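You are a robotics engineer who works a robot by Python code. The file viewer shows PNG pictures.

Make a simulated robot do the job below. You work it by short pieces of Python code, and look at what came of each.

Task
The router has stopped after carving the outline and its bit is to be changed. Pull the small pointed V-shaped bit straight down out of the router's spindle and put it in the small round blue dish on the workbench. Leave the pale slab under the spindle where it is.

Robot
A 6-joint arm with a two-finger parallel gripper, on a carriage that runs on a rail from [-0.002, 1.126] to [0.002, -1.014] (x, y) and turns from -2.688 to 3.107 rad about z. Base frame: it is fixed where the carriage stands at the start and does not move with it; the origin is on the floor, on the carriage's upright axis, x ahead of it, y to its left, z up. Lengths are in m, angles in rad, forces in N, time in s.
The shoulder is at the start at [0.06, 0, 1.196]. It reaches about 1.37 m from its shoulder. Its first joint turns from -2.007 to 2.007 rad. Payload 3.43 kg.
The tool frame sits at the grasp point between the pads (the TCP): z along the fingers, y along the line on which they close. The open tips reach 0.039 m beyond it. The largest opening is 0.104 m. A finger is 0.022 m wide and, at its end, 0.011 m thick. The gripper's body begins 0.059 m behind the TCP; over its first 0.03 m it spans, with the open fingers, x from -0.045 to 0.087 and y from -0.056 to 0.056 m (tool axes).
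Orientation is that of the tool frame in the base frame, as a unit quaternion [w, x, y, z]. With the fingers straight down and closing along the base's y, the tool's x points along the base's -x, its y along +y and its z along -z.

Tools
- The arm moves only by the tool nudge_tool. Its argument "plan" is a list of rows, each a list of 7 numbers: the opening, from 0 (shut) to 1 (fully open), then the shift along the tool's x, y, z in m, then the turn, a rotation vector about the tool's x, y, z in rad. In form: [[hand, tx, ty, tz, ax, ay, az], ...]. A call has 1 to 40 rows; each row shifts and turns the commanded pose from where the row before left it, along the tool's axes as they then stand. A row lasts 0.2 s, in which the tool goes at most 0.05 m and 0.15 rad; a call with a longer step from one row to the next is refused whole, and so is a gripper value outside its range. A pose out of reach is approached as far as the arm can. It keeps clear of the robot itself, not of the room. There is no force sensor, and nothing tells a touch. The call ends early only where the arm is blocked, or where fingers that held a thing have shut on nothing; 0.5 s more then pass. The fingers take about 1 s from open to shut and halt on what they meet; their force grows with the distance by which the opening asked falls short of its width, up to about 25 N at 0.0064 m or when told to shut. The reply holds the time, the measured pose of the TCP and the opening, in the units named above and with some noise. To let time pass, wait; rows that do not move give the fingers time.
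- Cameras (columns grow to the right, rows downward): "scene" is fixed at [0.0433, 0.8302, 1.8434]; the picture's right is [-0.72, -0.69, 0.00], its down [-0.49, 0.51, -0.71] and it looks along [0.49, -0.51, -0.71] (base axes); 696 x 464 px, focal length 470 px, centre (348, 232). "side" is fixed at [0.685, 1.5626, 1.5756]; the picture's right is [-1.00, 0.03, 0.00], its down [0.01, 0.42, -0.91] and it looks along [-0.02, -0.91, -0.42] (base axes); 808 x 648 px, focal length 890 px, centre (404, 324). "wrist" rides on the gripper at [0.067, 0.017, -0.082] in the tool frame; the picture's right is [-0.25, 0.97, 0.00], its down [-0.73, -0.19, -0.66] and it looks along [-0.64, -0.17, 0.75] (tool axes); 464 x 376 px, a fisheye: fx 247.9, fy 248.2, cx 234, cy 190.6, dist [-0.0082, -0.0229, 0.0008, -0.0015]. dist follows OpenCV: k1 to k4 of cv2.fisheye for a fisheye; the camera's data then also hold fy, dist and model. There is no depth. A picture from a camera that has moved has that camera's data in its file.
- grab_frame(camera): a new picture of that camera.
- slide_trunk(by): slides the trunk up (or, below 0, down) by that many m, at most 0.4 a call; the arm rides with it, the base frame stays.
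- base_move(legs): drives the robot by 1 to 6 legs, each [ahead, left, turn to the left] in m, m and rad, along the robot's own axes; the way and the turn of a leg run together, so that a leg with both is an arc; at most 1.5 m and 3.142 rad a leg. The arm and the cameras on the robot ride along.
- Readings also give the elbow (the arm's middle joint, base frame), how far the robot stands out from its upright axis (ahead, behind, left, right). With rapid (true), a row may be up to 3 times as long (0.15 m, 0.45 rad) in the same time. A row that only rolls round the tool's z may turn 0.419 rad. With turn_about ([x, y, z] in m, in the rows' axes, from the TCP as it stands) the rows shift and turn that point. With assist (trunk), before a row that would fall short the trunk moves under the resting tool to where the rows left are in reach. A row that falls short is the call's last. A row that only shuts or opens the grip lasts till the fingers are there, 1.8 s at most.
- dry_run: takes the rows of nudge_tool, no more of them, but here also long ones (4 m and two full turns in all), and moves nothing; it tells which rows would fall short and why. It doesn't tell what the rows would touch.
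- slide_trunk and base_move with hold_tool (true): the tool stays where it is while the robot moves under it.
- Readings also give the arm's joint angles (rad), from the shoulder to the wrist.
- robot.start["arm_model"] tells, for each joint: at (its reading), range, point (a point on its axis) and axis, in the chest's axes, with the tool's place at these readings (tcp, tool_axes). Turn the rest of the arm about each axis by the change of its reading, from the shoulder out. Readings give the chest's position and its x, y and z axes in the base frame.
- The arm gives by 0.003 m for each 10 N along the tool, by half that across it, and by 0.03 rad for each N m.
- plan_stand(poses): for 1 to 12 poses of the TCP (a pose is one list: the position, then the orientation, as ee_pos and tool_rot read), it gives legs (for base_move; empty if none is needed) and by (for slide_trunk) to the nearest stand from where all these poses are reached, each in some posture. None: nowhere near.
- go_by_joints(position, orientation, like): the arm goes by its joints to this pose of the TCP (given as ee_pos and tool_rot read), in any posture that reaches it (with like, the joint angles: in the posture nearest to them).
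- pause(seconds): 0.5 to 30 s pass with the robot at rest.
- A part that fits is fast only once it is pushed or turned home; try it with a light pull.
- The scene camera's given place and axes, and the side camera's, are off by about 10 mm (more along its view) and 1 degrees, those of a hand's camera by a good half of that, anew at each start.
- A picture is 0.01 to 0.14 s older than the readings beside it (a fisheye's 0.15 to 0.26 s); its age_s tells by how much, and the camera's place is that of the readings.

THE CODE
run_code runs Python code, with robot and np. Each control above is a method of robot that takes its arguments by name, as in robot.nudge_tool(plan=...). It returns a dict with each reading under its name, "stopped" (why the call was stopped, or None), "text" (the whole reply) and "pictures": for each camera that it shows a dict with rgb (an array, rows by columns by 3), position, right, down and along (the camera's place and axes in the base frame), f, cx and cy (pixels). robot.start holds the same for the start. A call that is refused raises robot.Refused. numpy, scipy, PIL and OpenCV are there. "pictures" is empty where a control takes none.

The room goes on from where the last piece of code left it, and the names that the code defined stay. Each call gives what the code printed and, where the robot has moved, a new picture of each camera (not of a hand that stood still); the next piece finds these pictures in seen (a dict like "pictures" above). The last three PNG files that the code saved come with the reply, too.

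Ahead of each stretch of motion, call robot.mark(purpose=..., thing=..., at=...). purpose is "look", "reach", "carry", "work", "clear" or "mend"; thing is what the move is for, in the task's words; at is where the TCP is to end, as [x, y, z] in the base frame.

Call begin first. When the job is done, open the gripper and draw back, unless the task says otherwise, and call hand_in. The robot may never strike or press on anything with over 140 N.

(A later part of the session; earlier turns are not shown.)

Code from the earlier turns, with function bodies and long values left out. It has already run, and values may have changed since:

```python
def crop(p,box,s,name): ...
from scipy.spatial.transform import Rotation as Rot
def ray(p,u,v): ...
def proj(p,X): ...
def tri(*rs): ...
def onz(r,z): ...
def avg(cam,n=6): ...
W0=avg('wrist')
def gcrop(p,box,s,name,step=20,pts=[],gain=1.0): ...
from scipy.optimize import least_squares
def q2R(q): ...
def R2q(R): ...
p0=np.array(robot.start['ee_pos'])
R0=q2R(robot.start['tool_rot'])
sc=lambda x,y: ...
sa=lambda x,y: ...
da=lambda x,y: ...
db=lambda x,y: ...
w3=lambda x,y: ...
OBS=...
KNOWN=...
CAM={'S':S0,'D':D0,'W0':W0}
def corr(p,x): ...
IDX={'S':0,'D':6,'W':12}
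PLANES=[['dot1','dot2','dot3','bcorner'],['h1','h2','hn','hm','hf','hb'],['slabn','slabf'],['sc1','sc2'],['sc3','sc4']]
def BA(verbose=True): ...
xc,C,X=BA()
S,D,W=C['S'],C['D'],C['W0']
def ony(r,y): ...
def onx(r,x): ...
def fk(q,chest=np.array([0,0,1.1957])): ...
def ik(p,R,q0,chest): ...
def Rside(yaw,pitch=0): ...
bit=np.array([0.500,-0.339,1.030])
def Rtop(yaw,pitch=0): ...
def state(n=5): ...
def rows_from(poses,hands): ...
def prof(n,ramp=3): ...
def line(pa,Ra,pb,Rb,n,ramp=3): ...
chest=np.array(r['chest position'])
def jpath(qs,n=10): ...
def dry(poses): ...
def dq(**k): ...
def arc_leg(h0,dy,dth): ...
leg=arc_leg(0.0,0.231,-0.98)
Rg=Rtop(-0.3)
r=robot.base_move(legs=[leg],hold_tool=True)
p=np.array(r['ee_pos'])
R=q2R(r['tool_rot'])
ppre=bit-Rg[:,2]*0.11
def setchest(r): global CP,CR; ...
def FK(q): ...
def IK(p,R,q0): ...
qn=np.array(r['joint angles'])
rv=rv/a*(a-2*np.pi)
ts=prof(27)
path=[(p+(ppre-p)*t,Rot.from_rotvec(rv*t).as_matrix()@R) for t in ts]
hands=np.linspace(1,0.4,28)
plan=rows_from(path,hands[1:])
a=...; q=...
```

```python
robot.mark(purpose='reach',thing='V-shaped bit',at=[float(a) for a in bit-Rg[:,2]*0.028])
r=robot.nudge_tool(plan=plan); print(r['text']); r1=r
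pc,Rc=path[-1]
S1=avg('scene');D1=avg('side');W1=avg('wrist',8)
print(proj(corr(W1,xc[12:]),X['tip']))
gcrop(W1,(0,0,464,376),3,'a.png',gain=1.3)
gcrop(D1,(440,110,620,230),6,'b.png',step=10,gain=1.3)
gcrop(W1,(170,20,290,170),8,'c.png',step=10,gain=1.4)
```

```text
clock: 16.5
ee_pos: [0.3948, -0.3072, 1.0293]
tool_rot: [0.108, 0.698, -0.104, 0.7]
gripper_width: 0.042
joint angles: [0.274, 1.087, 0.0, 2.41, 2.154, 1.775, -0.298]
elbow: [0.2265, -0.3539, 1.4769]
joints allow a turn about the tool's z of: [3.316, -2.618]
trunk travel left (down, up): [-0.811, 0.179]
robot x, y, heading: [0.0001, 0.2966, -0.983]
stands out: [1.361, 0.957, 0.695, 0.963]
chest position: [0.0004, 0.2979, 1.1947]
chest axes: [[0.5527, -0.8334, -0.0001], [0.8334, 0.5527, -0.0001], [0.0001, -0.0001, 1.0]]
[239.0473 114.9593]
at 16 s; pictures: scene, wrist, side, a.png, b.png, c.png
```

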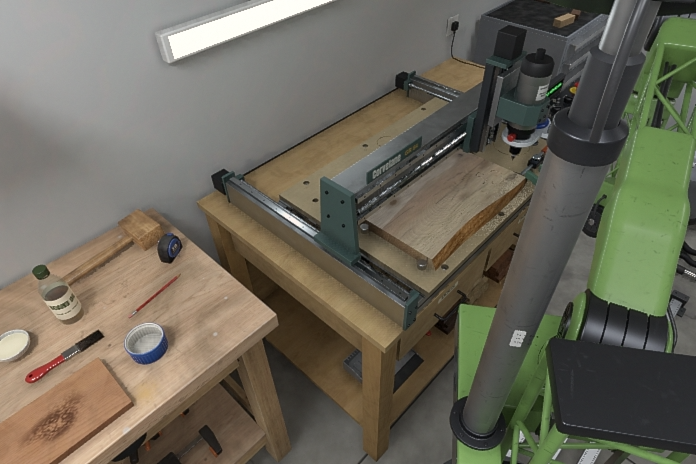

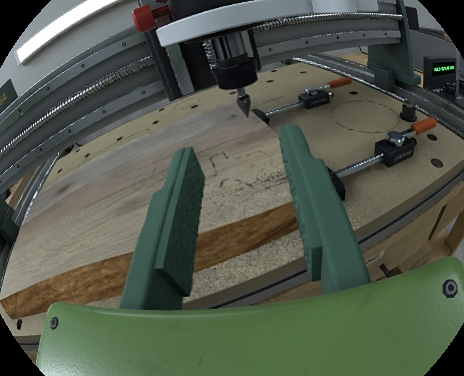

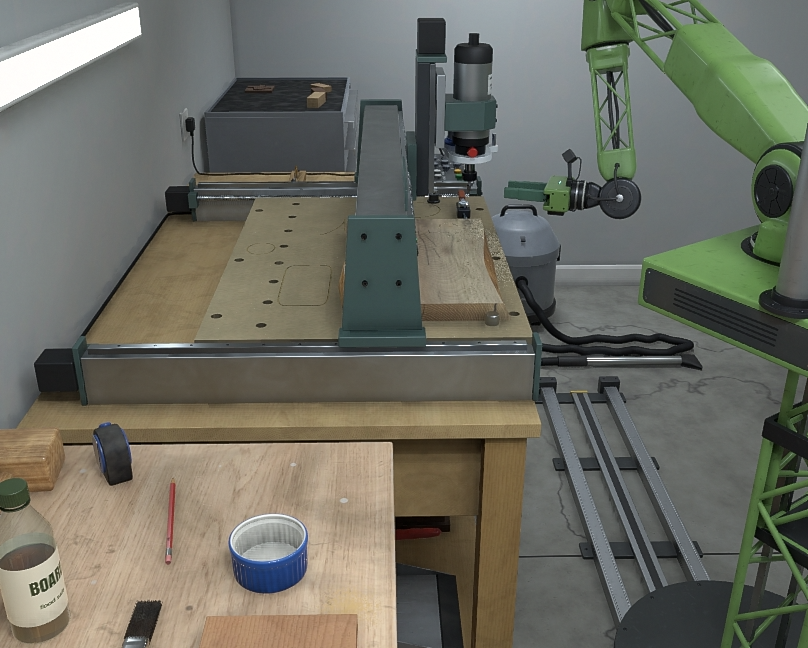

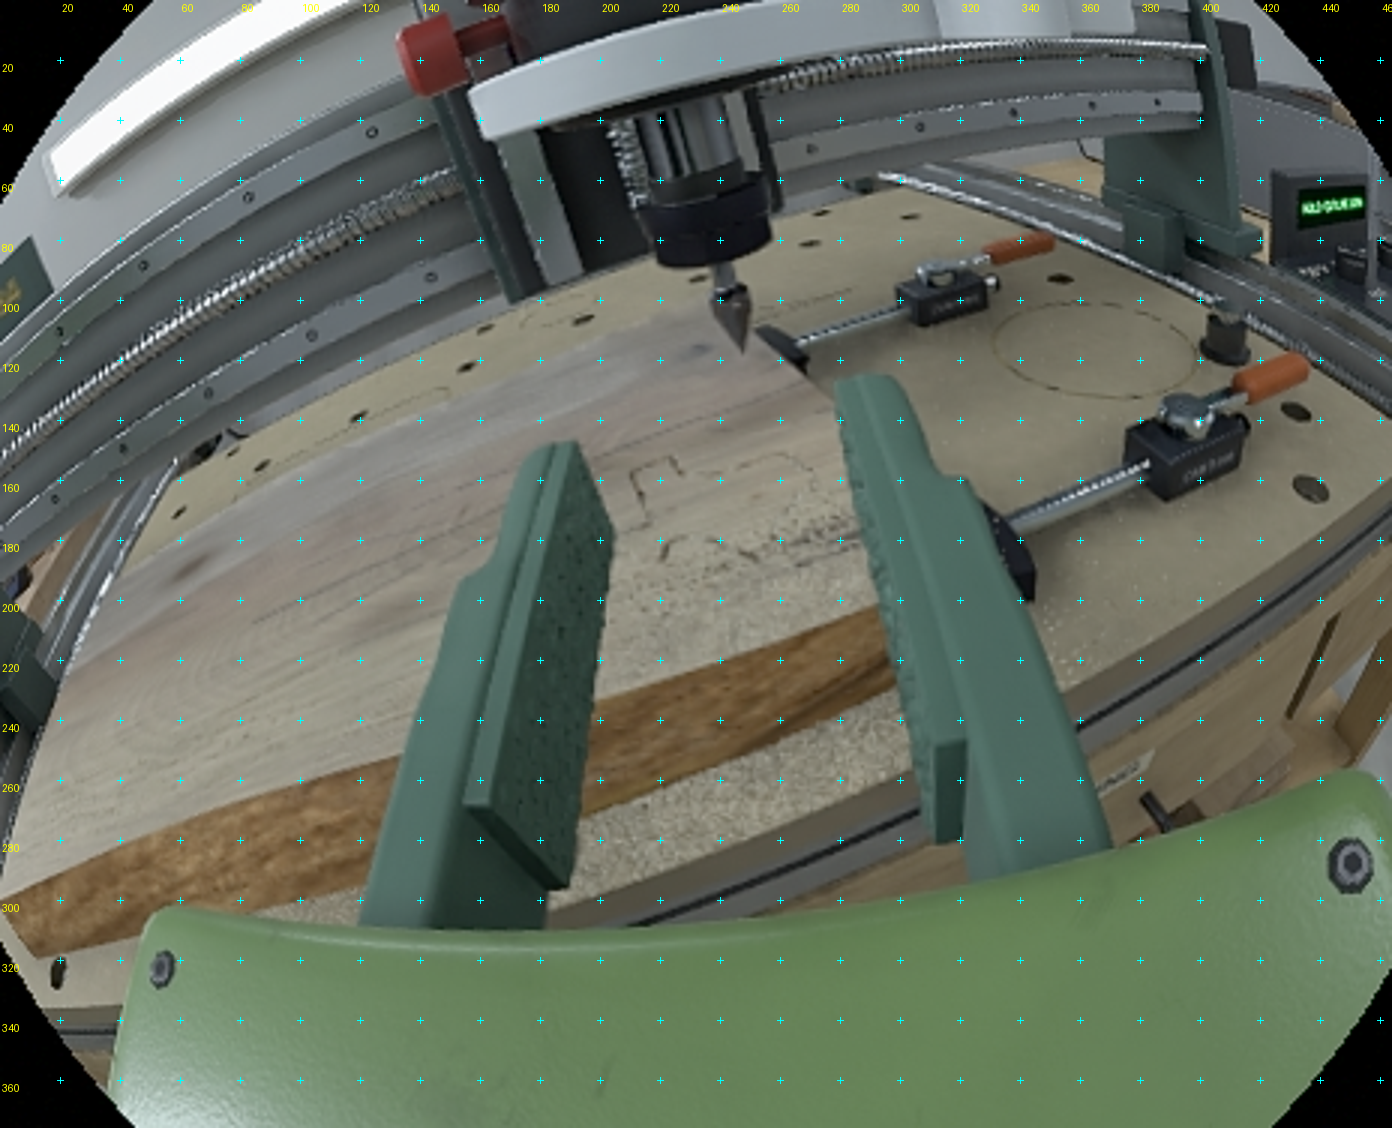

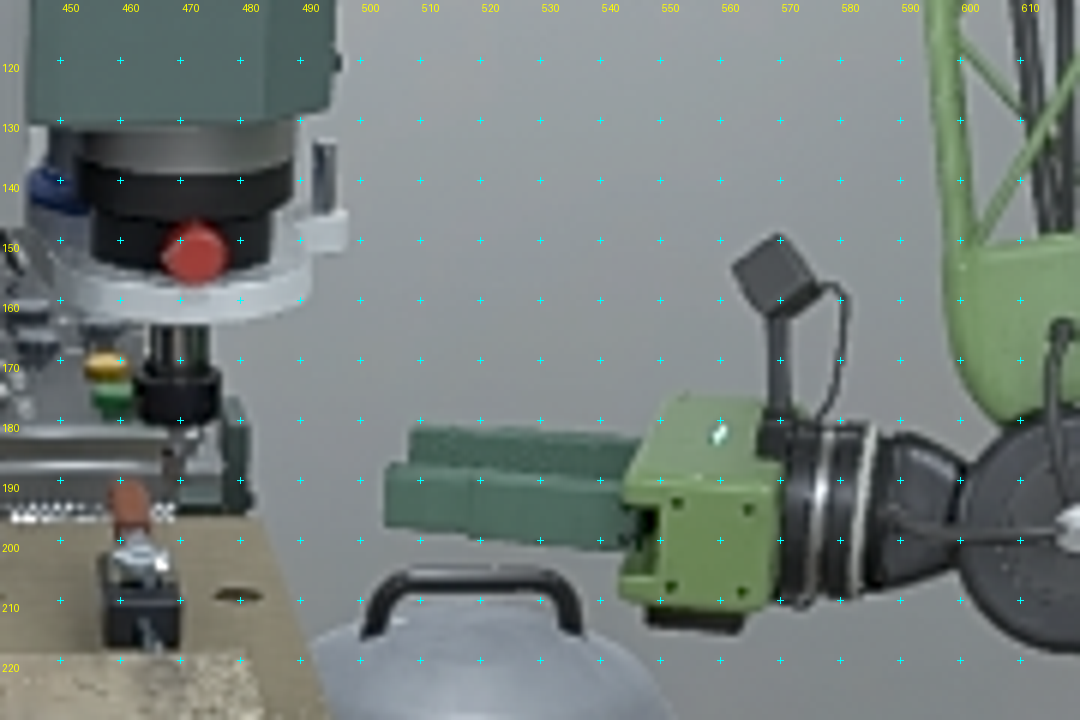

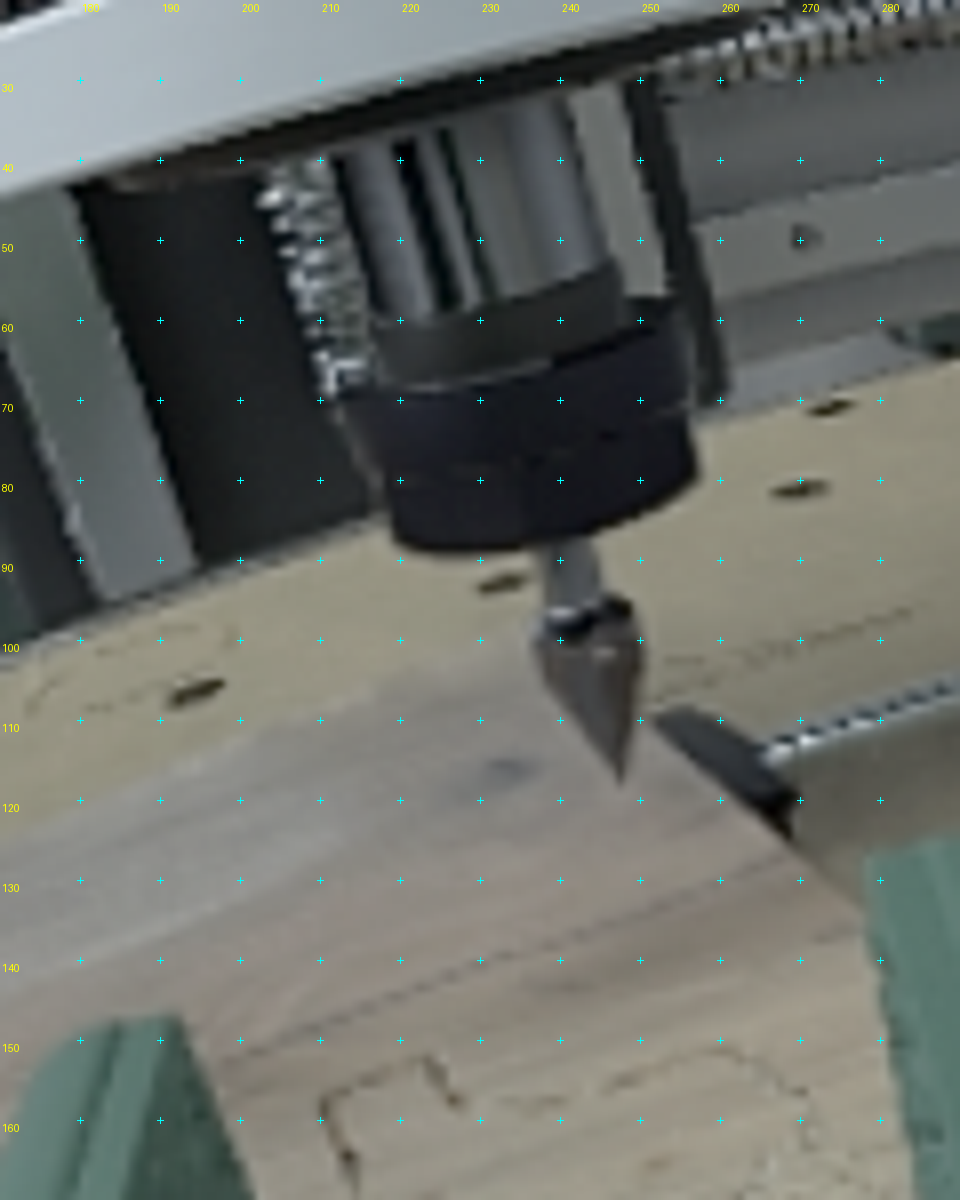

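```python
p1=np.array(r1['ee_pos']);R1=q2R(r1['tool_rot'])
def camA(p):
    A=np.array([p['right'],p['down'],p['along']]).T;U,_,Vt=np.linalg.svd(A);return U@Vt
w=robot.start['pictures']['wrist']; print(R0.T@(w['position']-p0), R0.T@camA(w))
print(r1['pictures'].keys())
if 'wrist' in r1['pictures']:
    w1=r1['pictures']['wrist']; print(R1.T@(w1['position']-p1), R1.T@camA(w1))
TC=R0.T@(w['position']-p0);TA=R0.T@camA(w)
def toolpose(W):
    R=camA(W)@TA.T; return W['position']-R@TC,R
WT=dict(W0);WT['position']=TC;WT['right'],WT['down'],WT['along']=TA.T
print(toolpose(W1),toolpose(W0)[0])
# pad corners: (opening, side, top/bottom, tip/rear, uv)
PADS=[(0.1042,-1,1,0,(145.8,150)),(0.1042,-1,-1,0,(161.2,175.3)),(0.1042,-1,1,1,(60+238/6,130+700/6)),(0.1042,-1,-1,1,(130,130+865/6)),
(0.1042,1,1,0,(310+127/6,108)),(0.1042,1,-1,0,(310+137/6,143)),(0.1042,1,1,1,(395,90+637/6)),(0.1042,1,-1,1,(310+440/6,90+875/6)),
(0.042,-1,1,0,(192.5,146.9)),(0.042,-1,-1,0,w3(614,530)),(0.042,-1,1,1,w3(491,803)),(0.042,-1,-1,1,w3(570,885)),
(0.042,1,1,0,(170+862/8,20+858/8)),(0.042,1,1,1,w3(932,745)),(0.042,1,-1,1,w3(935,842))]
CAM['W1']=W1
OBS['tip']['W1']=(170+622/8,20+788/8); OBS['tip'].pop('D')
OBS['hf']['W1']=w3(1311,488)
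OBS['hb']['W1']=w3(698,278)
OBS['head']={'W1':(170+589/8,20+640/8),'D':(445+432/18,150+665/18),'S':(495+325/18,125+565/18)}
OBS['h3']={'W1':w3(359,416),'D':db(236,280)}
OBS['h1']['W1']=w3(179,513)
OBS['h4']={'W1':w3(810,243),'D':db(463,56)}
pp,RR=toolpose(W1)
KNOWN=KNOWN[:3]+[('D',pp+RR@[0,-0.021-0.011,0.039],(440+385/6,110+497/6),0.7),('D',pp+RR@[0.011,0.021+0.011,0.039],(440+412/6,110+427/6),1.0)]
for n in ['hb','h3','h4','h1','hf']:
    Xn=onz(ray(D,*OBS[n]['D']),0.9008); print(n,proj(corr(W1,xc[12:]),Xn),OBS[n]['W1'])
for uv in [db(449,107),db(433,163),db(415,225),db(396,292),db(374,366),db(351,448),db(324,541)]:
    print(onz(ray(D,*uv),0.9008),3*proj(corr(W1,xc[12:]),onz(ray(D,*uv),0.9008)))
```

```text
[ 0.0659  0.0167 -0.0815] [[-0.2534 -0.7294 -0.6354]
 [ 0.9673 -0.1902 -0.1676]
 [ 0.0014 -0.6571  0.7538]]
dict_keys([])
(array([ 0.3959, -0.3085,  1.0309]), array([[-0.0008, -0.2979,  0.9546],
       [ 0.0047, -0.9546, -0.2979],
       [ 1.    ,  0.0042,  0.0021]])) [ 0.3917 -0.0435  1.3154]
hb [271.5883  71.6489] (232.66666666666666, 92.66666666666667)
h3 [159.2444 110.7509] (119.66666666666667, 138.66666666666666)
h4 [300.8169  72.9073] (270.0, 81.0)
h1 [ 75.4737 152.0403] (59.666666666666664, 171.0)
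hf [434.5007 161.4932] (437.0, 162.66666666666666)
[ 0.9119 -0.5246  0.9008] [802.2376 246.1718]
[ 0.9115 -0.42    0.9008] [691.0412 281.2913]
[ 0.9113 -0.3144  0.9008] [573.136  323.9435]
[ 0.9108 -0.2107  0.9008] [458.2846 371.2057]
[ 0.9108 -0.1071  0.9008] [350.7007 420.7515]
[ 0.9102 -0.0037  0.9008] [255.013  470.1194]
[0.91   0.1012 0.9008] [172.2285 517.2285]
at 16 s; pictures: none, as the robot has not moved
```

```python
print(R1.T@(W1['position']-p1),R1.T@camA(W1))
TC=np.array([0.067,0.017,-0.082]);TA=Rot.from_matrix([R0.T@camA(W0),R1.T@camA(W1)]).mean().as_matrix()
WT['position']=TC;WT['right'],WT['down'],WT['along']=TA.T
OBS['h1'].pop('W1');OBS['h2']['W1']=w3(179,513);OBS['hb']['W1']=w3(821,213)
OBS['h4']={'W1':w3(910,216),'D':db(463,56)};OBS.pop('h3')
for i,(a,b) in enumerate(zip([db(449,107),db(433,163),db(415,225),db(396,292),db(374,366),db(351,448)],[(810,243),(698,278),(583,319),(467,366),(359,416),(262,465)])):
    OBS['g%d'%i]={'D':a,'W1':w3(*b)}
PLANES[1]=['h1','h2','hn','hm','hf','hb','h4']+['g%d'%i for i in range(6)]
pp,RR=toolpose(W1);pa,Ra=toolpose(W0);print(pp,RR,pa)
KNOWN=[('S',pa+Ra@[0,0.063,0.039],sa(387,526),1.0),('D',pa+Ra@[0,0.063,0.039],(510+329/8,837/8),1.0),('S',pa+Ra@[0,-0.052,0.039],sa(515,445),1.5),
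('D',pp+RR@[0,-0.021-0.011,0.039],(440+385/6,110+497/6),0.7),('D',pp+RR@[0.011,0.021+0.011,0.039],(440+412/6,110+427/6),1.0)]
def padpt(g,o,s,t,e): return np.array([t*g[0],s*(o/2+g[3]),g[2] if e else g[1]])
def BA(show=('tip','head','dish','dot2','slabf','red')):
    names=list(OBS)
    X0=[tri(*[ray(CAM[c],*uv) for c,uv in OBS[n].items()])[0] for n in names]
    sig=np.array([.008,.008,.015,.012,.012,.012]*2+[.004,.004,.007,.008,.008,.008])
    g0=np.array([0.0105,0.039,-0.02,0]);gs=np.array([0.001,0.0007,0.02,0.0007])
    def res(x):
        C={c:corr(p,x[IDX[c[0]]:IDX[c[0]]+6]) for c,p in CAM.items()}
        r=list(x[:18]/sig)+list((x[18:22]-g0)/gs); X=dict(zip(names,x[22:].reshape(-1,3)))
        for n in names:
            for c,uv in OBS[n].items(): r+=list((proj(C[c],X[n])-uv)/(0.8 if c[0]=='W' else 0.5))
        for c,Xk,uv,s in KNOWN: r+=list((proj(C[c],Xk)-uv)/s)
        for pl in PLANES:
            z=np.array([X[n][2] for n in pl]); r+=list((z-z.mean())/0.001)
        r+=list((X['tip'][:2]-X['head'][:2])/0.0003)
        wt=corr(WT,x[12:18])
        for o,s,t,e,uv in PADS: r+=list((proj(wt,padpt(x[18:22],o,s,t,e))-uv)/1.0)
        return np.array(r)
    s=least_squares(res,np.r_[np.zeros(18),g0,np.ravel(X0)],loss='soft_l1',f_scale=2,x_scale=0.01)
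    x=s.x; sd=np.sqrt(np.diag(np.linalg.inv(s.jac.T@s.jac)))
    C={c:corr(p,x[IDX[c[0]]:IDX[c[0]]+6]) for c,p in CAM.items()}; X=dict(zip(names,x[22:].reshape(-1,3)))
    print('cost',s.cost);print(x[:18].reshape(3,6),x[18:22]);print(sd[12:22])
    for i,n in enumerate(names):
        if n in show: print(n,X[n],sd[22+3*i:25+3*i],{c:np.round(proj(C[c],X[n])-uv,1).tolist() for c,uv in OBS[n].items()})
    for c,Xk,uv,s_ in KNOWN: print(c,proj(C[c],Xk)-uv)
    wt=corr(WT,x[12:18]);print([np.round(proj(wt,padpt(x[18:22],o,s,t,e))-uv,1).tolist() for o,s,t,e,uv in PADS])
    return x[:18],C,X
xc,C,X=BA()
Wc=C['W1']
print('tip in tool',RR.T@(X['tip']-pp),'head',RR.T@(X['head']-pp))
def onaxis(cam,uv,rad=0):
    o,d=ray(cam,*uv); v=X['tip'][:2]-o[:2]; L=np.linalg.norm(v); return o+d*(L-rad)/(d[:2]@v/L)
c8=lambda x,y:(170+x/8,20+y/8)
for n,uv,rad in [('nut bottom',c8(560,541),0.0145),('nutL',c8(393,530),0),('nutR',c8(700,470),0),('shankL',c8(542,580),0),('shankR',c8(600,568),0),('headL',c8(533,645),0),('headR',c8(641,620),0),('headL2',c8(540,672),0),('headR2',c8(648,650),0),('head top',c8(580,607),0.003)]:
    print(n,onaxis(Wc,uv,rad))
print(ony(ray(C['D'],445+445/18,150+560/18),X['tip'][1]+0.0145))
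```

```text
[ 0.0676  0.0175 -0.08  ] [[-0.2543 -0.7283 -0.6364]
 [ 0.9671 -0.1918 -0.167 ]
 [-0.0004 -0.6579  0.7531]]
[ 0.3965 -0.3083  1.0299] [[-0.0014 -0.2972  0.9548]
 [ 0.0053 -0.9548 -0.2972]
 [ 1.      0.0047  0.0029]] [ 0.3927 -0.044   1.3148]
cost 276.6647074628917
[[-0.0061 -0.0014 -0.0162  0.0203 -0.0095  0.0136]
 [ 0.0026  0.0013 -0.0046 -0.0003 -0.0074 -0.0074]
 [-0.0018 -0.0045 -0.0045 -0.016  -0.0021 -0.0066]] [ 0.011   0.0391 -0.038   0.0032]
[0.0003 0.0008 0.0013 0.0021 0.0017 0.0025 0.0004 0.0007 0.0015 0.0004]
dot2 [0.7432 0.603  0.8759] [0.0028 0.0039 0.0025] {'S': [0.2, 0.2], 'D': [-0.1, 0.0]}
slabf [ 0.4677 -0.4035  0.933 ] [0.0016 0.0029 0.0019] {'S': [0.3, 0.3], 'D': [-0.2, 0.0], 'W0': [0.2, 0.2]}
red [ 0.5045 -0.2937  1.1151] [0.0017 0.0034 0.0017] {'S': [0.1, 0.2], 'D': [-0.1, -0.1]}
tip [ 0.5047 -0.3463  1.0109] [0.0016 0.0007 0.0012] {'S': [-0.6, -0.1], 'W1': [0.2, -0.1]}
dish [0.8228 0.7354 0.9203] [0.0033 0.0046 0.0026] {'S': [-0.0, -0.2], 'D': [0.1, 0.1]}
head [ 0.5047 -0.3463  1.0277] [0.0016 0.0007 0.0011] {'W1': [-0.1, 1.0], 'D': [0.1, -0.8], 'S': [0.1, -0.2]}
S [-0.2026  0.1857]
D [0.8805 0.6252]
S [0.0955 1.2811]
D [-4.3958 -0.3182]
D [-3.212  -1.4876]
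[[0.6, 2.6], [-0.3, 4.1], [-0.0, 15.0], [-1.4, 13.1], [0.2, 3.9], [-0.1, 1.8], [3.3, 20.3], [1.5, 17.1], [0.6, -6.9], [0.6, -7.1], [1.0, -10.5], [-0.8, -9.6], [-0.5, -6.0], [-1.2, -11.7], [-1.6, -10.3]]
tip in tool [-0.0193  0.0041  0.1145] head [-0.0025  0.0041  0.1146]
nut bottom [ 0.4906 -0.3429  1.0448]
nutL [ 0.5085 -0.3307  1.0459]
nutR [ 0.501  -0.3614  1.0443]
shankL [ 0.5053 -0.3435  1.0365]
shankR [ 0.5039 -0.3495  1.0362]
headL [ 0.506  -0.341   1.0296]
headR [ 0.5032 -0.3522  1.0295]
headL2 [ 0.506  -0.3409  1.0264]
headR2 [ 0.5032 -0.3522  1.026 ]
head top [ 0.5017 -0.3458  1.0336]
[ 0.505  -0.3318  1.0432]
at 16 s; pictures: none, as the robot has not moved
```

```python
KN2=[('D',pp,RR,np.array([0,-0.021-0.011,0.039]),0.042,(440+385/6,110+497/6),0.7),('D',pp,RR,np.array([0.011,0.021+0.011,0.039]),0.042,(440+412/6,110+427/6),1.0)]
KNOWN=KNOWN[:3]
def dzo(g,o): return 0 if o>0.1 else (g[4] if o>0.035 else g[5])
def padpt(g,o,s,t,e): return np.array([t*g[0],s*(o/2+g[3]),(g[2] if e else g[1])+dzo(g,o)])
def BA(show=('tip','head','dish','dot2','slabf','red')):
    names=list(OBS)
    X0=[tri(*[ray(CAM[c],*uv) for c,uv in OBS[n].items()])[0] for n in names]
    sig=np.array([.008,.008,.015,.012,.012,.012]*2+[.004,.004,.007,.008,.008,.008])
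    g0=np.array([0.0105,0.039,-0.02,0,0.007,0.008]);gs=np.array([0.001,0.0007,0.02,0.0005,0.02,0.02])
    def res(x):
        C={c:corr(p,x[IDX[c[0]]:IDX[c[0]]+6]) for c,p in CAM.items()};g=x[18:24]
        r=list(x[:18]/sig)+list((g-g0)/gs); X=dict(zip(names,x[24:].reshape(-1,3)))
        for n in names:
            for c,uv in OBS[n].items(): r+=list((proj(C[c],X[n])-uv)/(0.8 if c[0]=='W' else 0.5))
        for c,Xk,uv,s in KNOWN: r+=list((proj(C[c],Xk)-uv)/s)
        for c,a,B,v,o,uv,s in KN2: r+=list((proj(C[c],a+B@(v+[0,0,dzo(g,o)]))-uv)/s)
        for pl in PLANES:
            z=np.array([X[n][2] for n in pl]); r+=list((z-z.mean())/0.001)
        r+=list((X['tip'][:2]-X['head'][:2])/0.0003)
        wt=corr(WT,x[12:18])
        for o,s,t,e,uv in PADS: r+=list((proj(wt,padpt(g,o,s,t,e))-uv)/1.0)
        return np.array(r)
    s=least_squares(res,np.r_[np.zeros(18),g0,np.ravel(X0)],loss='soft_l1',f_scale=2,x_scale=0.01)
    x=s.x; sd=np.sqrt(np.diag(np.linalg.inv(s.jac.T@s.jac)));g=x[18:24]
    C={c:corr(p,x[IDX[c[0]]:IDX[c[0]]+6]) for c,p in CAM.items()}; X=dict(zip(names,x[24:].reshape(-1,3)))
    print('cost',s.cost);print(x[:18].reshape(3,6),g);print(sd[12:24])
    for i,n in enumerate(names):
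        if n in show: print(n,X[n],sd[24+3*i:27+3*i],{c:np.round(proj(C[c],X[n])-uv,1).tolist() for c,uv in OBS[n].items()})
    for c,Xk,uv,s_ in KNOWN: print(c,proj(C[c],Xk)-uv)
    for c,a,B,v,o,uv,s in KN2: print(c,proj(C[c],a+B@(v+[0,0,dzo(g,o)]))-uv)
    wt=corr(WT,x[12:18]);print([np.round(proj(wt,padpt(g,o,s,t,e))-uv,1).tolist() for o,s,t,e,uv in PADS])
    return x[:18],C,X,g
xc,C,X,g=BA()
Wc=C['W1']
print('tip in tool',RR.T@(X['tip']-pp),'head',RR.T@(X['head']-pp))
for n,uv,rad in [('nut bottom',c8(560,541),0.0155),('nutL',c8(393,530),0),('nutR',c8(700,470),0),('shankL',c8(542,580),0),('shankR',c8(600,568),0),('headL',c8(533,645),0),('headR',c8(641,620),0),('headL2',c8(540,672),0),('headR2',c8(648,650),0),('head top',c8(580,607),0.003)]:
    print(n,onaxis(Wc,uv,rad))
print(ony(ray(C['D'],445+445/18,150+560/18),X['tip'][1]+0.0155))
```

```text
cost 21.925315242122778
[[-0.0007 -0.0044 -0.0039  0.0202 -0.0108  0.0193]
 [-0.0016 -0.0054  0.0065 -0.0028 -0.0041 -0.0027]
 [-0.0015 -0.0019  0.0025 -0.0074 -0.0035 -0.0037]] [ 0.0104  0.0386 -0.0302  0.0007 -0.0113  0.008 ]
[0.0002 0.0006 0.001  0.0016 0.0016 0.0019 0.0002 0.0007 0.0009 0.0003
 0.0003 0.02  ]
dot2 [0.7442 0.5947 0.8778] [0.0025 0.0036 0.0023] {'S': [0.2, 0.3], 'D': [-0.2, -0.0]}
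slabf [ 0.4657 -0.398   0.9344] [0.0013 0.0026 0.0017] {'S': [0.2, 0.3], 'D': [-0.3, -0.0], 'W0': [0.0, -0.1]}
red [ 0.5018 -0.2905  1.1151] [0.0013 0.0033 0.0016] {'S': [0.1, 0.2], 'D': [-0.1, -0.1]}
tip [ 0.5022 -0.3449  1.0095] [0.0013 0.0006 0.001 ] {'S': [-0.3, 0.1], 'W1': [0.2, -0.2]}
dish [0.8241 0.7256 0.9221] [0.003  0.0042 0.0024] {'S': [-0.0, -0.1], 'D': [0.0, 0.0]}
head [ 0.5023 -0.3449  1.0262] [0.0013 0.0006 0.0009] {'W1': [-0.2, 0.4], 'D': [-0.1, -0.2], 'S': [0.4, -0.0]}
S [-0.7442 -0.395 ]
D [0.4057 0.0912]
S [-0.1094  0.2563]
D [-0.2426 -0.1136]
D [ 0.7218 -1.4776]
[[0.3, -0.7], [-0.8, 0.9], [1.9, -0.1], [-0.8, -0.1], [0.2, -0.5], [0.3, -2.7], [-0.4, 0.8], [-0.0, 0.2], [-0.2, -0.5], [0.7, 0.8], [0.1, -0.1], [-0.1, 0.7], [0.2, -0.0], [0.0, -0.8], [-0.6, 0.3]]
tip in tool [-0.0207  0.0035  0.1117] head [-0.004   0.0035  0.1118]
nut bottom [ 0.4872 -0.3412  1.0424]
nutL [ 0.5059 -0.3299  1.0431]
nutR [ 0.4986 -0.3595  1.0415]
shankL [ 0.5029 -0.3423  1.034 ]
shankR [ 0.5015 -0.348   1.0338]
headL [ 0.5035 -0.3398  1.0274]
headR [ 0.5008 -0.3506  1.0273]
headL2 [ 0.5035 -0.3397  1.0244]
headR2 [ 0.5008 -0.3506  1.0239]
head top [ 0.4993 -0.3444  1.0313]
[ 0.5024 -0.3294  1.0433]
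at 16 s; pictures: none, as the robot has not moved
```

```python
head=np.array([0.5023,-0.3449,1.0272])
pg=head-RR[:,2]*0.013
path=line(pp,RR,pg,RR,7,2);plan=rows_from(path,np.linspace(0.4,0.25,8)[1:])
print(pg,robot.dry_run(plan=plan+[[0.25,-0.045,0,0,0,0,0]])['text'])
robot.mark(purpose='reach',thing='V-shaped bit',at=[float(a) for a in pg])
r=robot.nudge_tool(plan=plan); print(r['text']); r2=r
D2=avg('side');W2=avg('wrist',8)
p2,R2=toolpose(W2);print(p2,R2,R2.T@(X['head']-p2))
W2c=corr(W2,xc[12:]);WTc=corr(WT,xc[12:])
o=r['gripper_width'];dz=-0.0113*(0.1042-o)/(0.1042-0.042)
pts=[proj(W2c,X['tip']),proj(W2c,X['head'])]+[proj(WTc,[t*g[0],s*(o/2+g[3]),z+dz]) for t in (1,-1) for s in (1,-1) for z in (g[1],g[2])]
gcrop(W2,(160,60,310,260),6,'a.png',step=10,gain=1.4,pts=pts)
gcrop(D2,(440,130,560,230),8,'b.png',step=10,gain=1.3)
```

```text
[ 0.4899 -0.341   1.0272] every row is in reach
clock: 18.3
ee_pos: [0.4878, -0.3409, 1.027]
tool_rot: [0.106, 0.698, -0.106, 0.7]
gripper_width: 0.0261
joint angles: [0.141, 1.07, 0.0, 2.272, 2.306, 1.707, -0.148]
elbow: [0.3024, -0.3181, 1.4858]
joints allow a turn about the tool's z of: [3.142, -2.793]
trunk travel left (down, up): [-0.811, 0.179]
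robot x, y, heading: [0.0001, 0.2966, -0.985]
stands out: [1.361, 0.957, 0.695, 0.963]
chest position: [0.0001, 0.2981, 1.1947]
chest axes: [[0.5526, -0.8334, 0.0002], [0.8334, 0.5526, 0.0], [-0.0001, 0.0001, 1.0]]
[ 0.4865 -0.3424  1.0252] [[-0.002  -0.2974  0.9547]
 [ 0.001  -0.9547 -0.2974]
 [ 1.      0.0003  0.0022]] [ 0.001  -0.0023  0.0158]
at 18 s; pictures: scene, wrist, side, a.png, b.png
```

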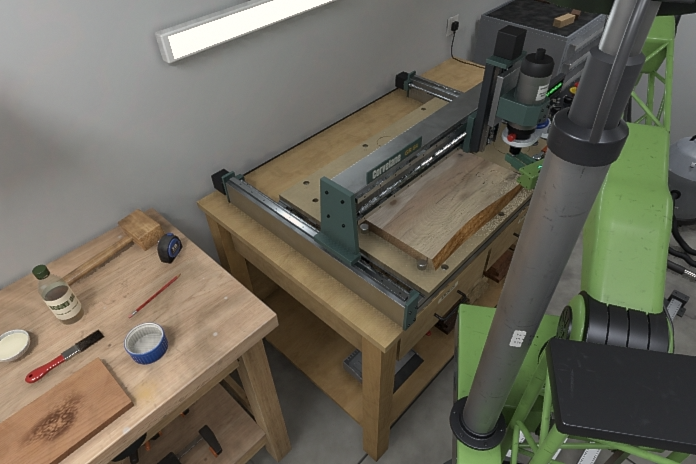

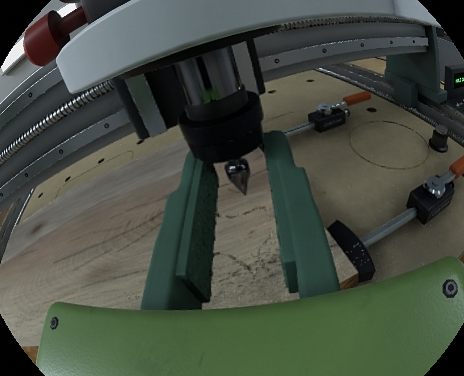

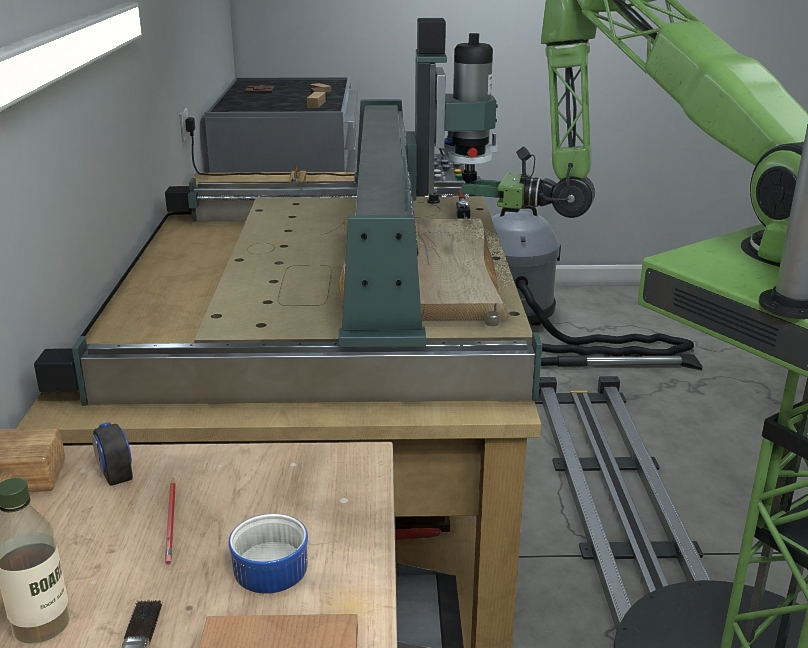

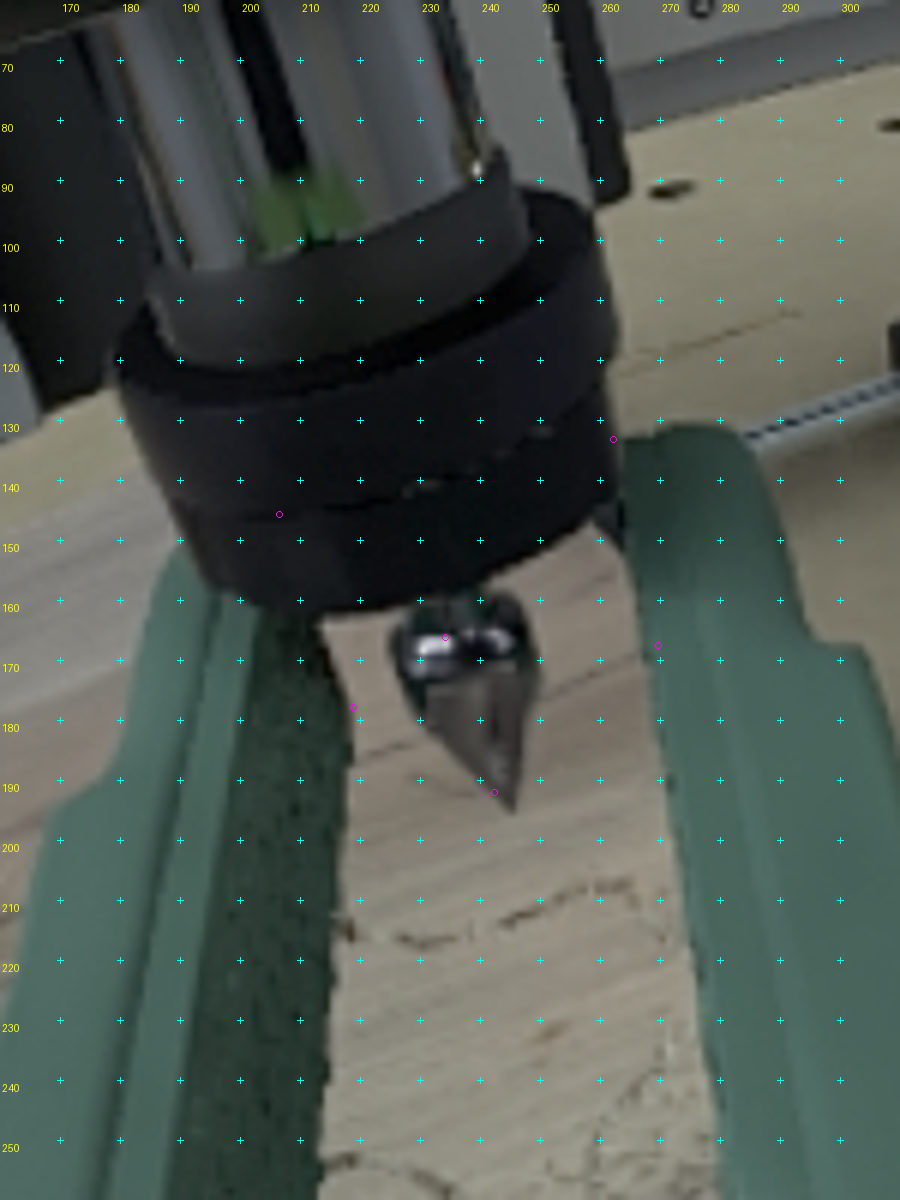

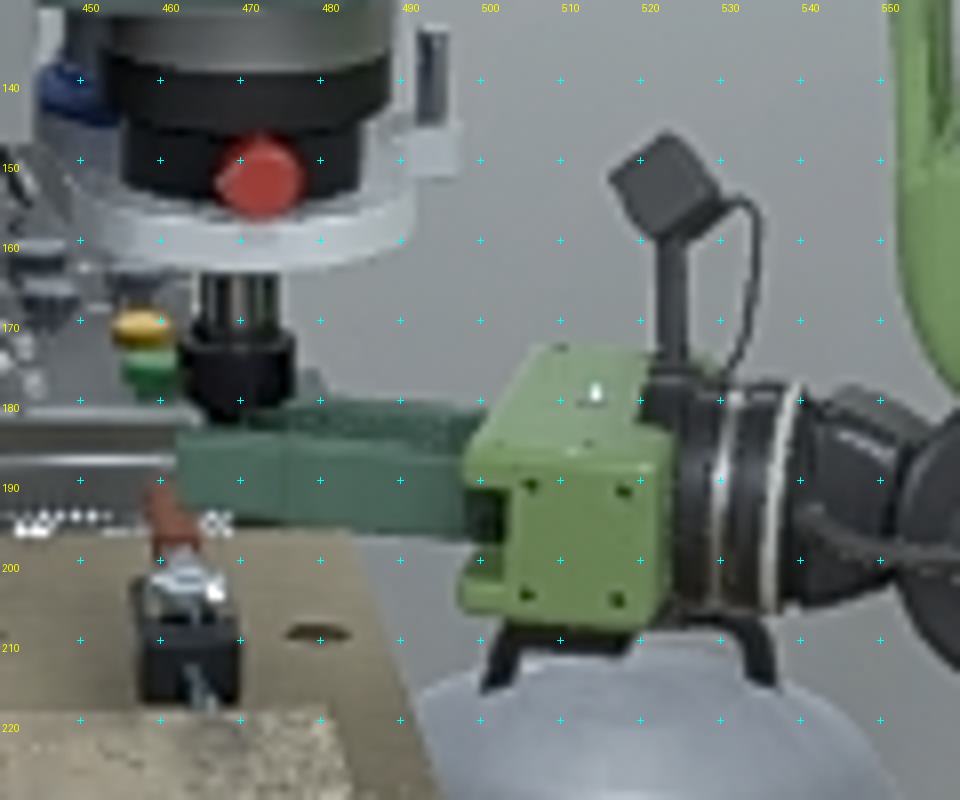

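```python
c6=lambda x,y:(160+x/6,60+y/6)
print(onx(ray(WTc,*c6(513,815)),-0.0177))
a=onx(ray(WTc,*c6(391,645)),0.0);b=onx(ray(WTc,*c6(528,615)),0.0);print(a,b,(a+b)/2,np.linalg.norm(a-b))
# two-view check using the commanded shift
sh=RR.T@(pg-pp)
o1,d1=ray(WTc,*OBS['tip']['W1']);print(tri((o1-sh,d1),ray(WTc,*c6(513,815))))
```

```text
[-0.0177 -0.0012  0.0146]
[ 0.     -0.0071  0.0178] [0.     0.0042 0.018 ] [ 0.     -0.0014  0.0179] 0.011306004086297634
(array([-0.0192, -0.001 ,  0.0161]), [0.0005, 0.0005])
at 18 s; pictures: none, as the robot has not moved
```

```python
robot.mark(purpose='reach',thing='V-shaped bit',at=[0.4915,-0.341,1.027])
r=robot.nudge_tool(plan=[[0.19,0,-0.0012,0.004,0,0,0],[0,0,0,0,0,0,0]]); print(r['text']); r3=r
W3=avg('wrist',6)
gcrop(W3,(160,60,310,260),6,'a.png',step=10,gain=1.6)
```

```text
clock: 18.9
ee_pos: [0.4915, -0.3406, 1.026]
tool_rot: [0.106, 0.699, -0.106, 0.699]
gripper_width: 0.011
joint angles: [0.134, 1.07, 0.0, 2.269, 2.314, 1.707, -0.145]
elbow: [0.3079, -0.3173, 1.487]
joints allow a turn about the tool's z of: [3.142, -2.793]
trunk travel left (down, up): [-0.811, 0.179]
robot x, y, heading: [0.0001, 0.2966, -0.985]
stands out: [1.361, 0.957, 0.695, 0.962]
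chest position: [0.0002, 0.298, 1.1947]
chest axes: [[0.5526, -0.8335, 0.0], [0.8335, 0.5526, 0.0], [0.0, 0.0, 1.0]]
at 19 s; pictures: scene, wrist, side, a.png
```

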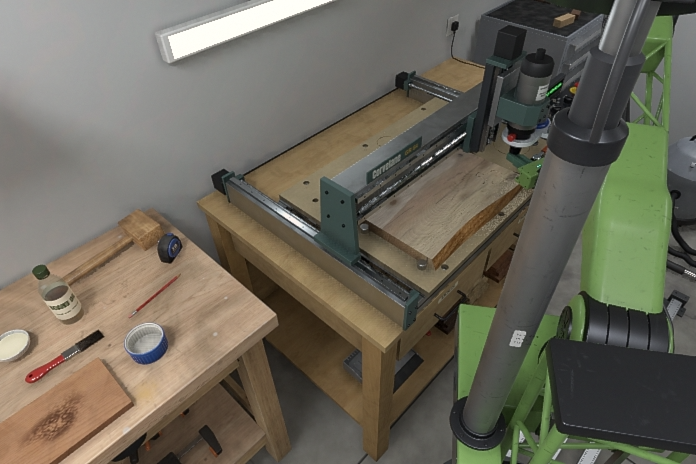

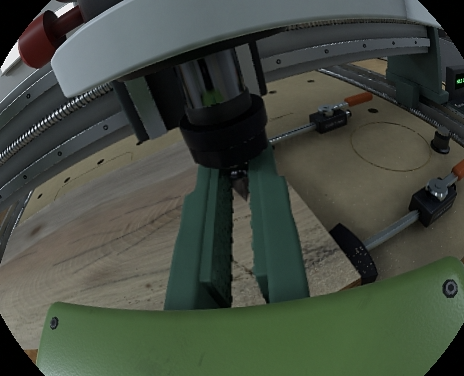

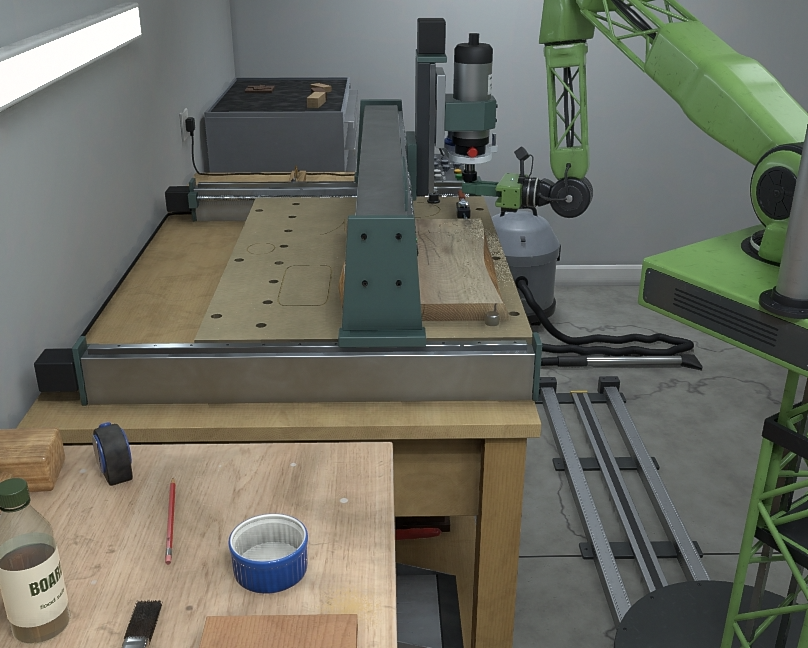

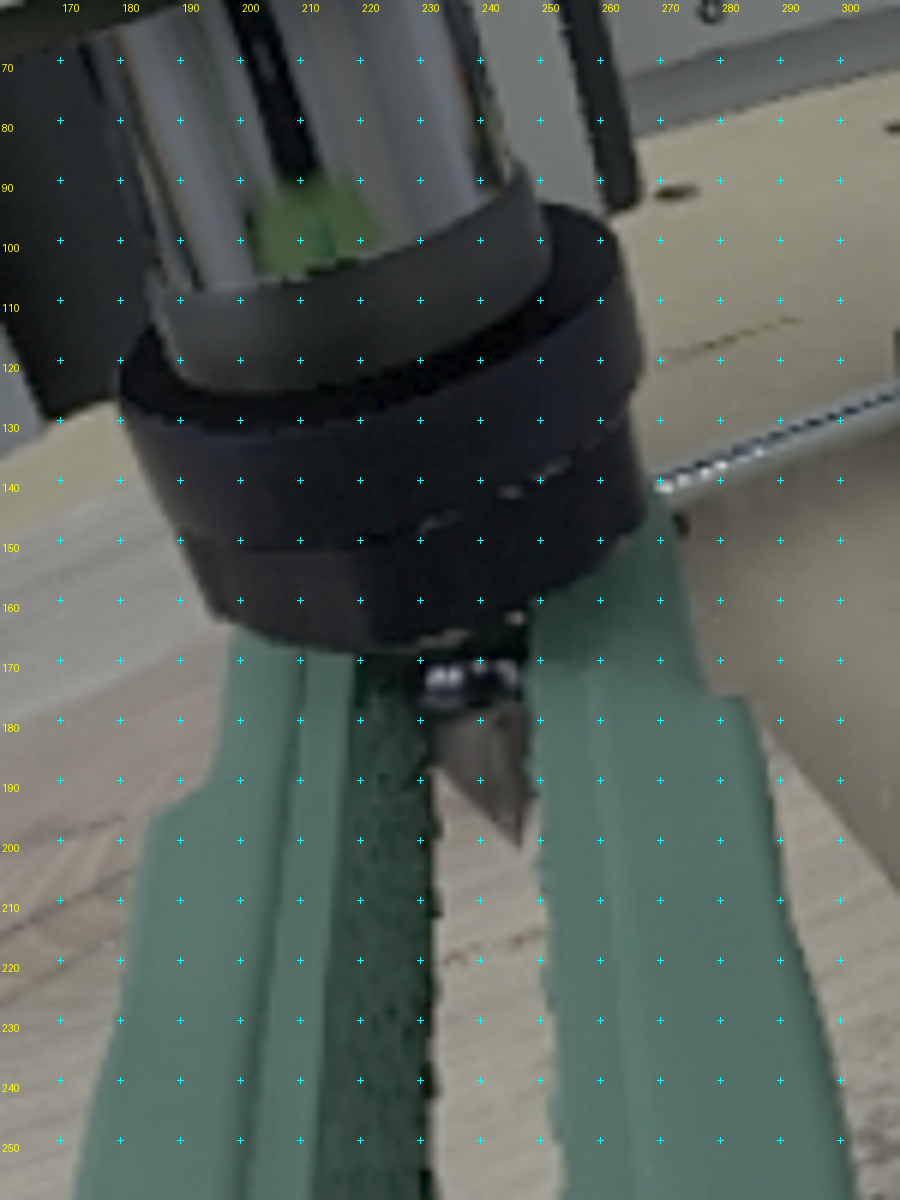

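```python
robot.mark(purpose='work',thing='V-shaped bit',at=[0.4915,-0.3406,0.986])
steps=[0.0015,0.0025,0.003,0.003,0.004,0.004,0.004,0.005,0.005,0.005,0.003]
r=robot.nudge_tool(plan=[[0,-s,0,0,0,0,0] for s in steps]); print(r['text']); r4=r
W4=avg('wrist',6);D4=avg('side')
gcrop(W4,(160,40,310,240),6,'a.png',step=10,gain=1.6)
gcrop(D4,(440,140,560,240),8,'b.png',step=10,gain=1.3)
```

```text
clock: 21.5
ee_pos: [0.4921, -0.3418, 0.9869]
tool_rot: [0.106, 0.698, -0.106, 0.7]
gripper_width: 0.011
joint angles: [0.134, 1.134, 0.0, 2.241, 2.309, 1.731, -0.173]
elbow: [0.3156, -0.3329, 1.4463]
joints allow a turn about the tool's z of: [3.142, -2.793]
trunk travel left (down, up): [-0.811, 0.179]
robot x, y, heading: [0.0001, 0.2966, -0.983]
stands out: [1.361, 0.957, 0.695, 0.963]
chest position: [0.0003, 0.2979, 1.1947]
chest axes: [[0.5527, -0.8334, -0.0001], [0.8334, 0.5527, -0.0001], [0.0001, -0.0001, 1.0]]
at 21 s; pictures: scene, wrist, side, a.png, b.png
```

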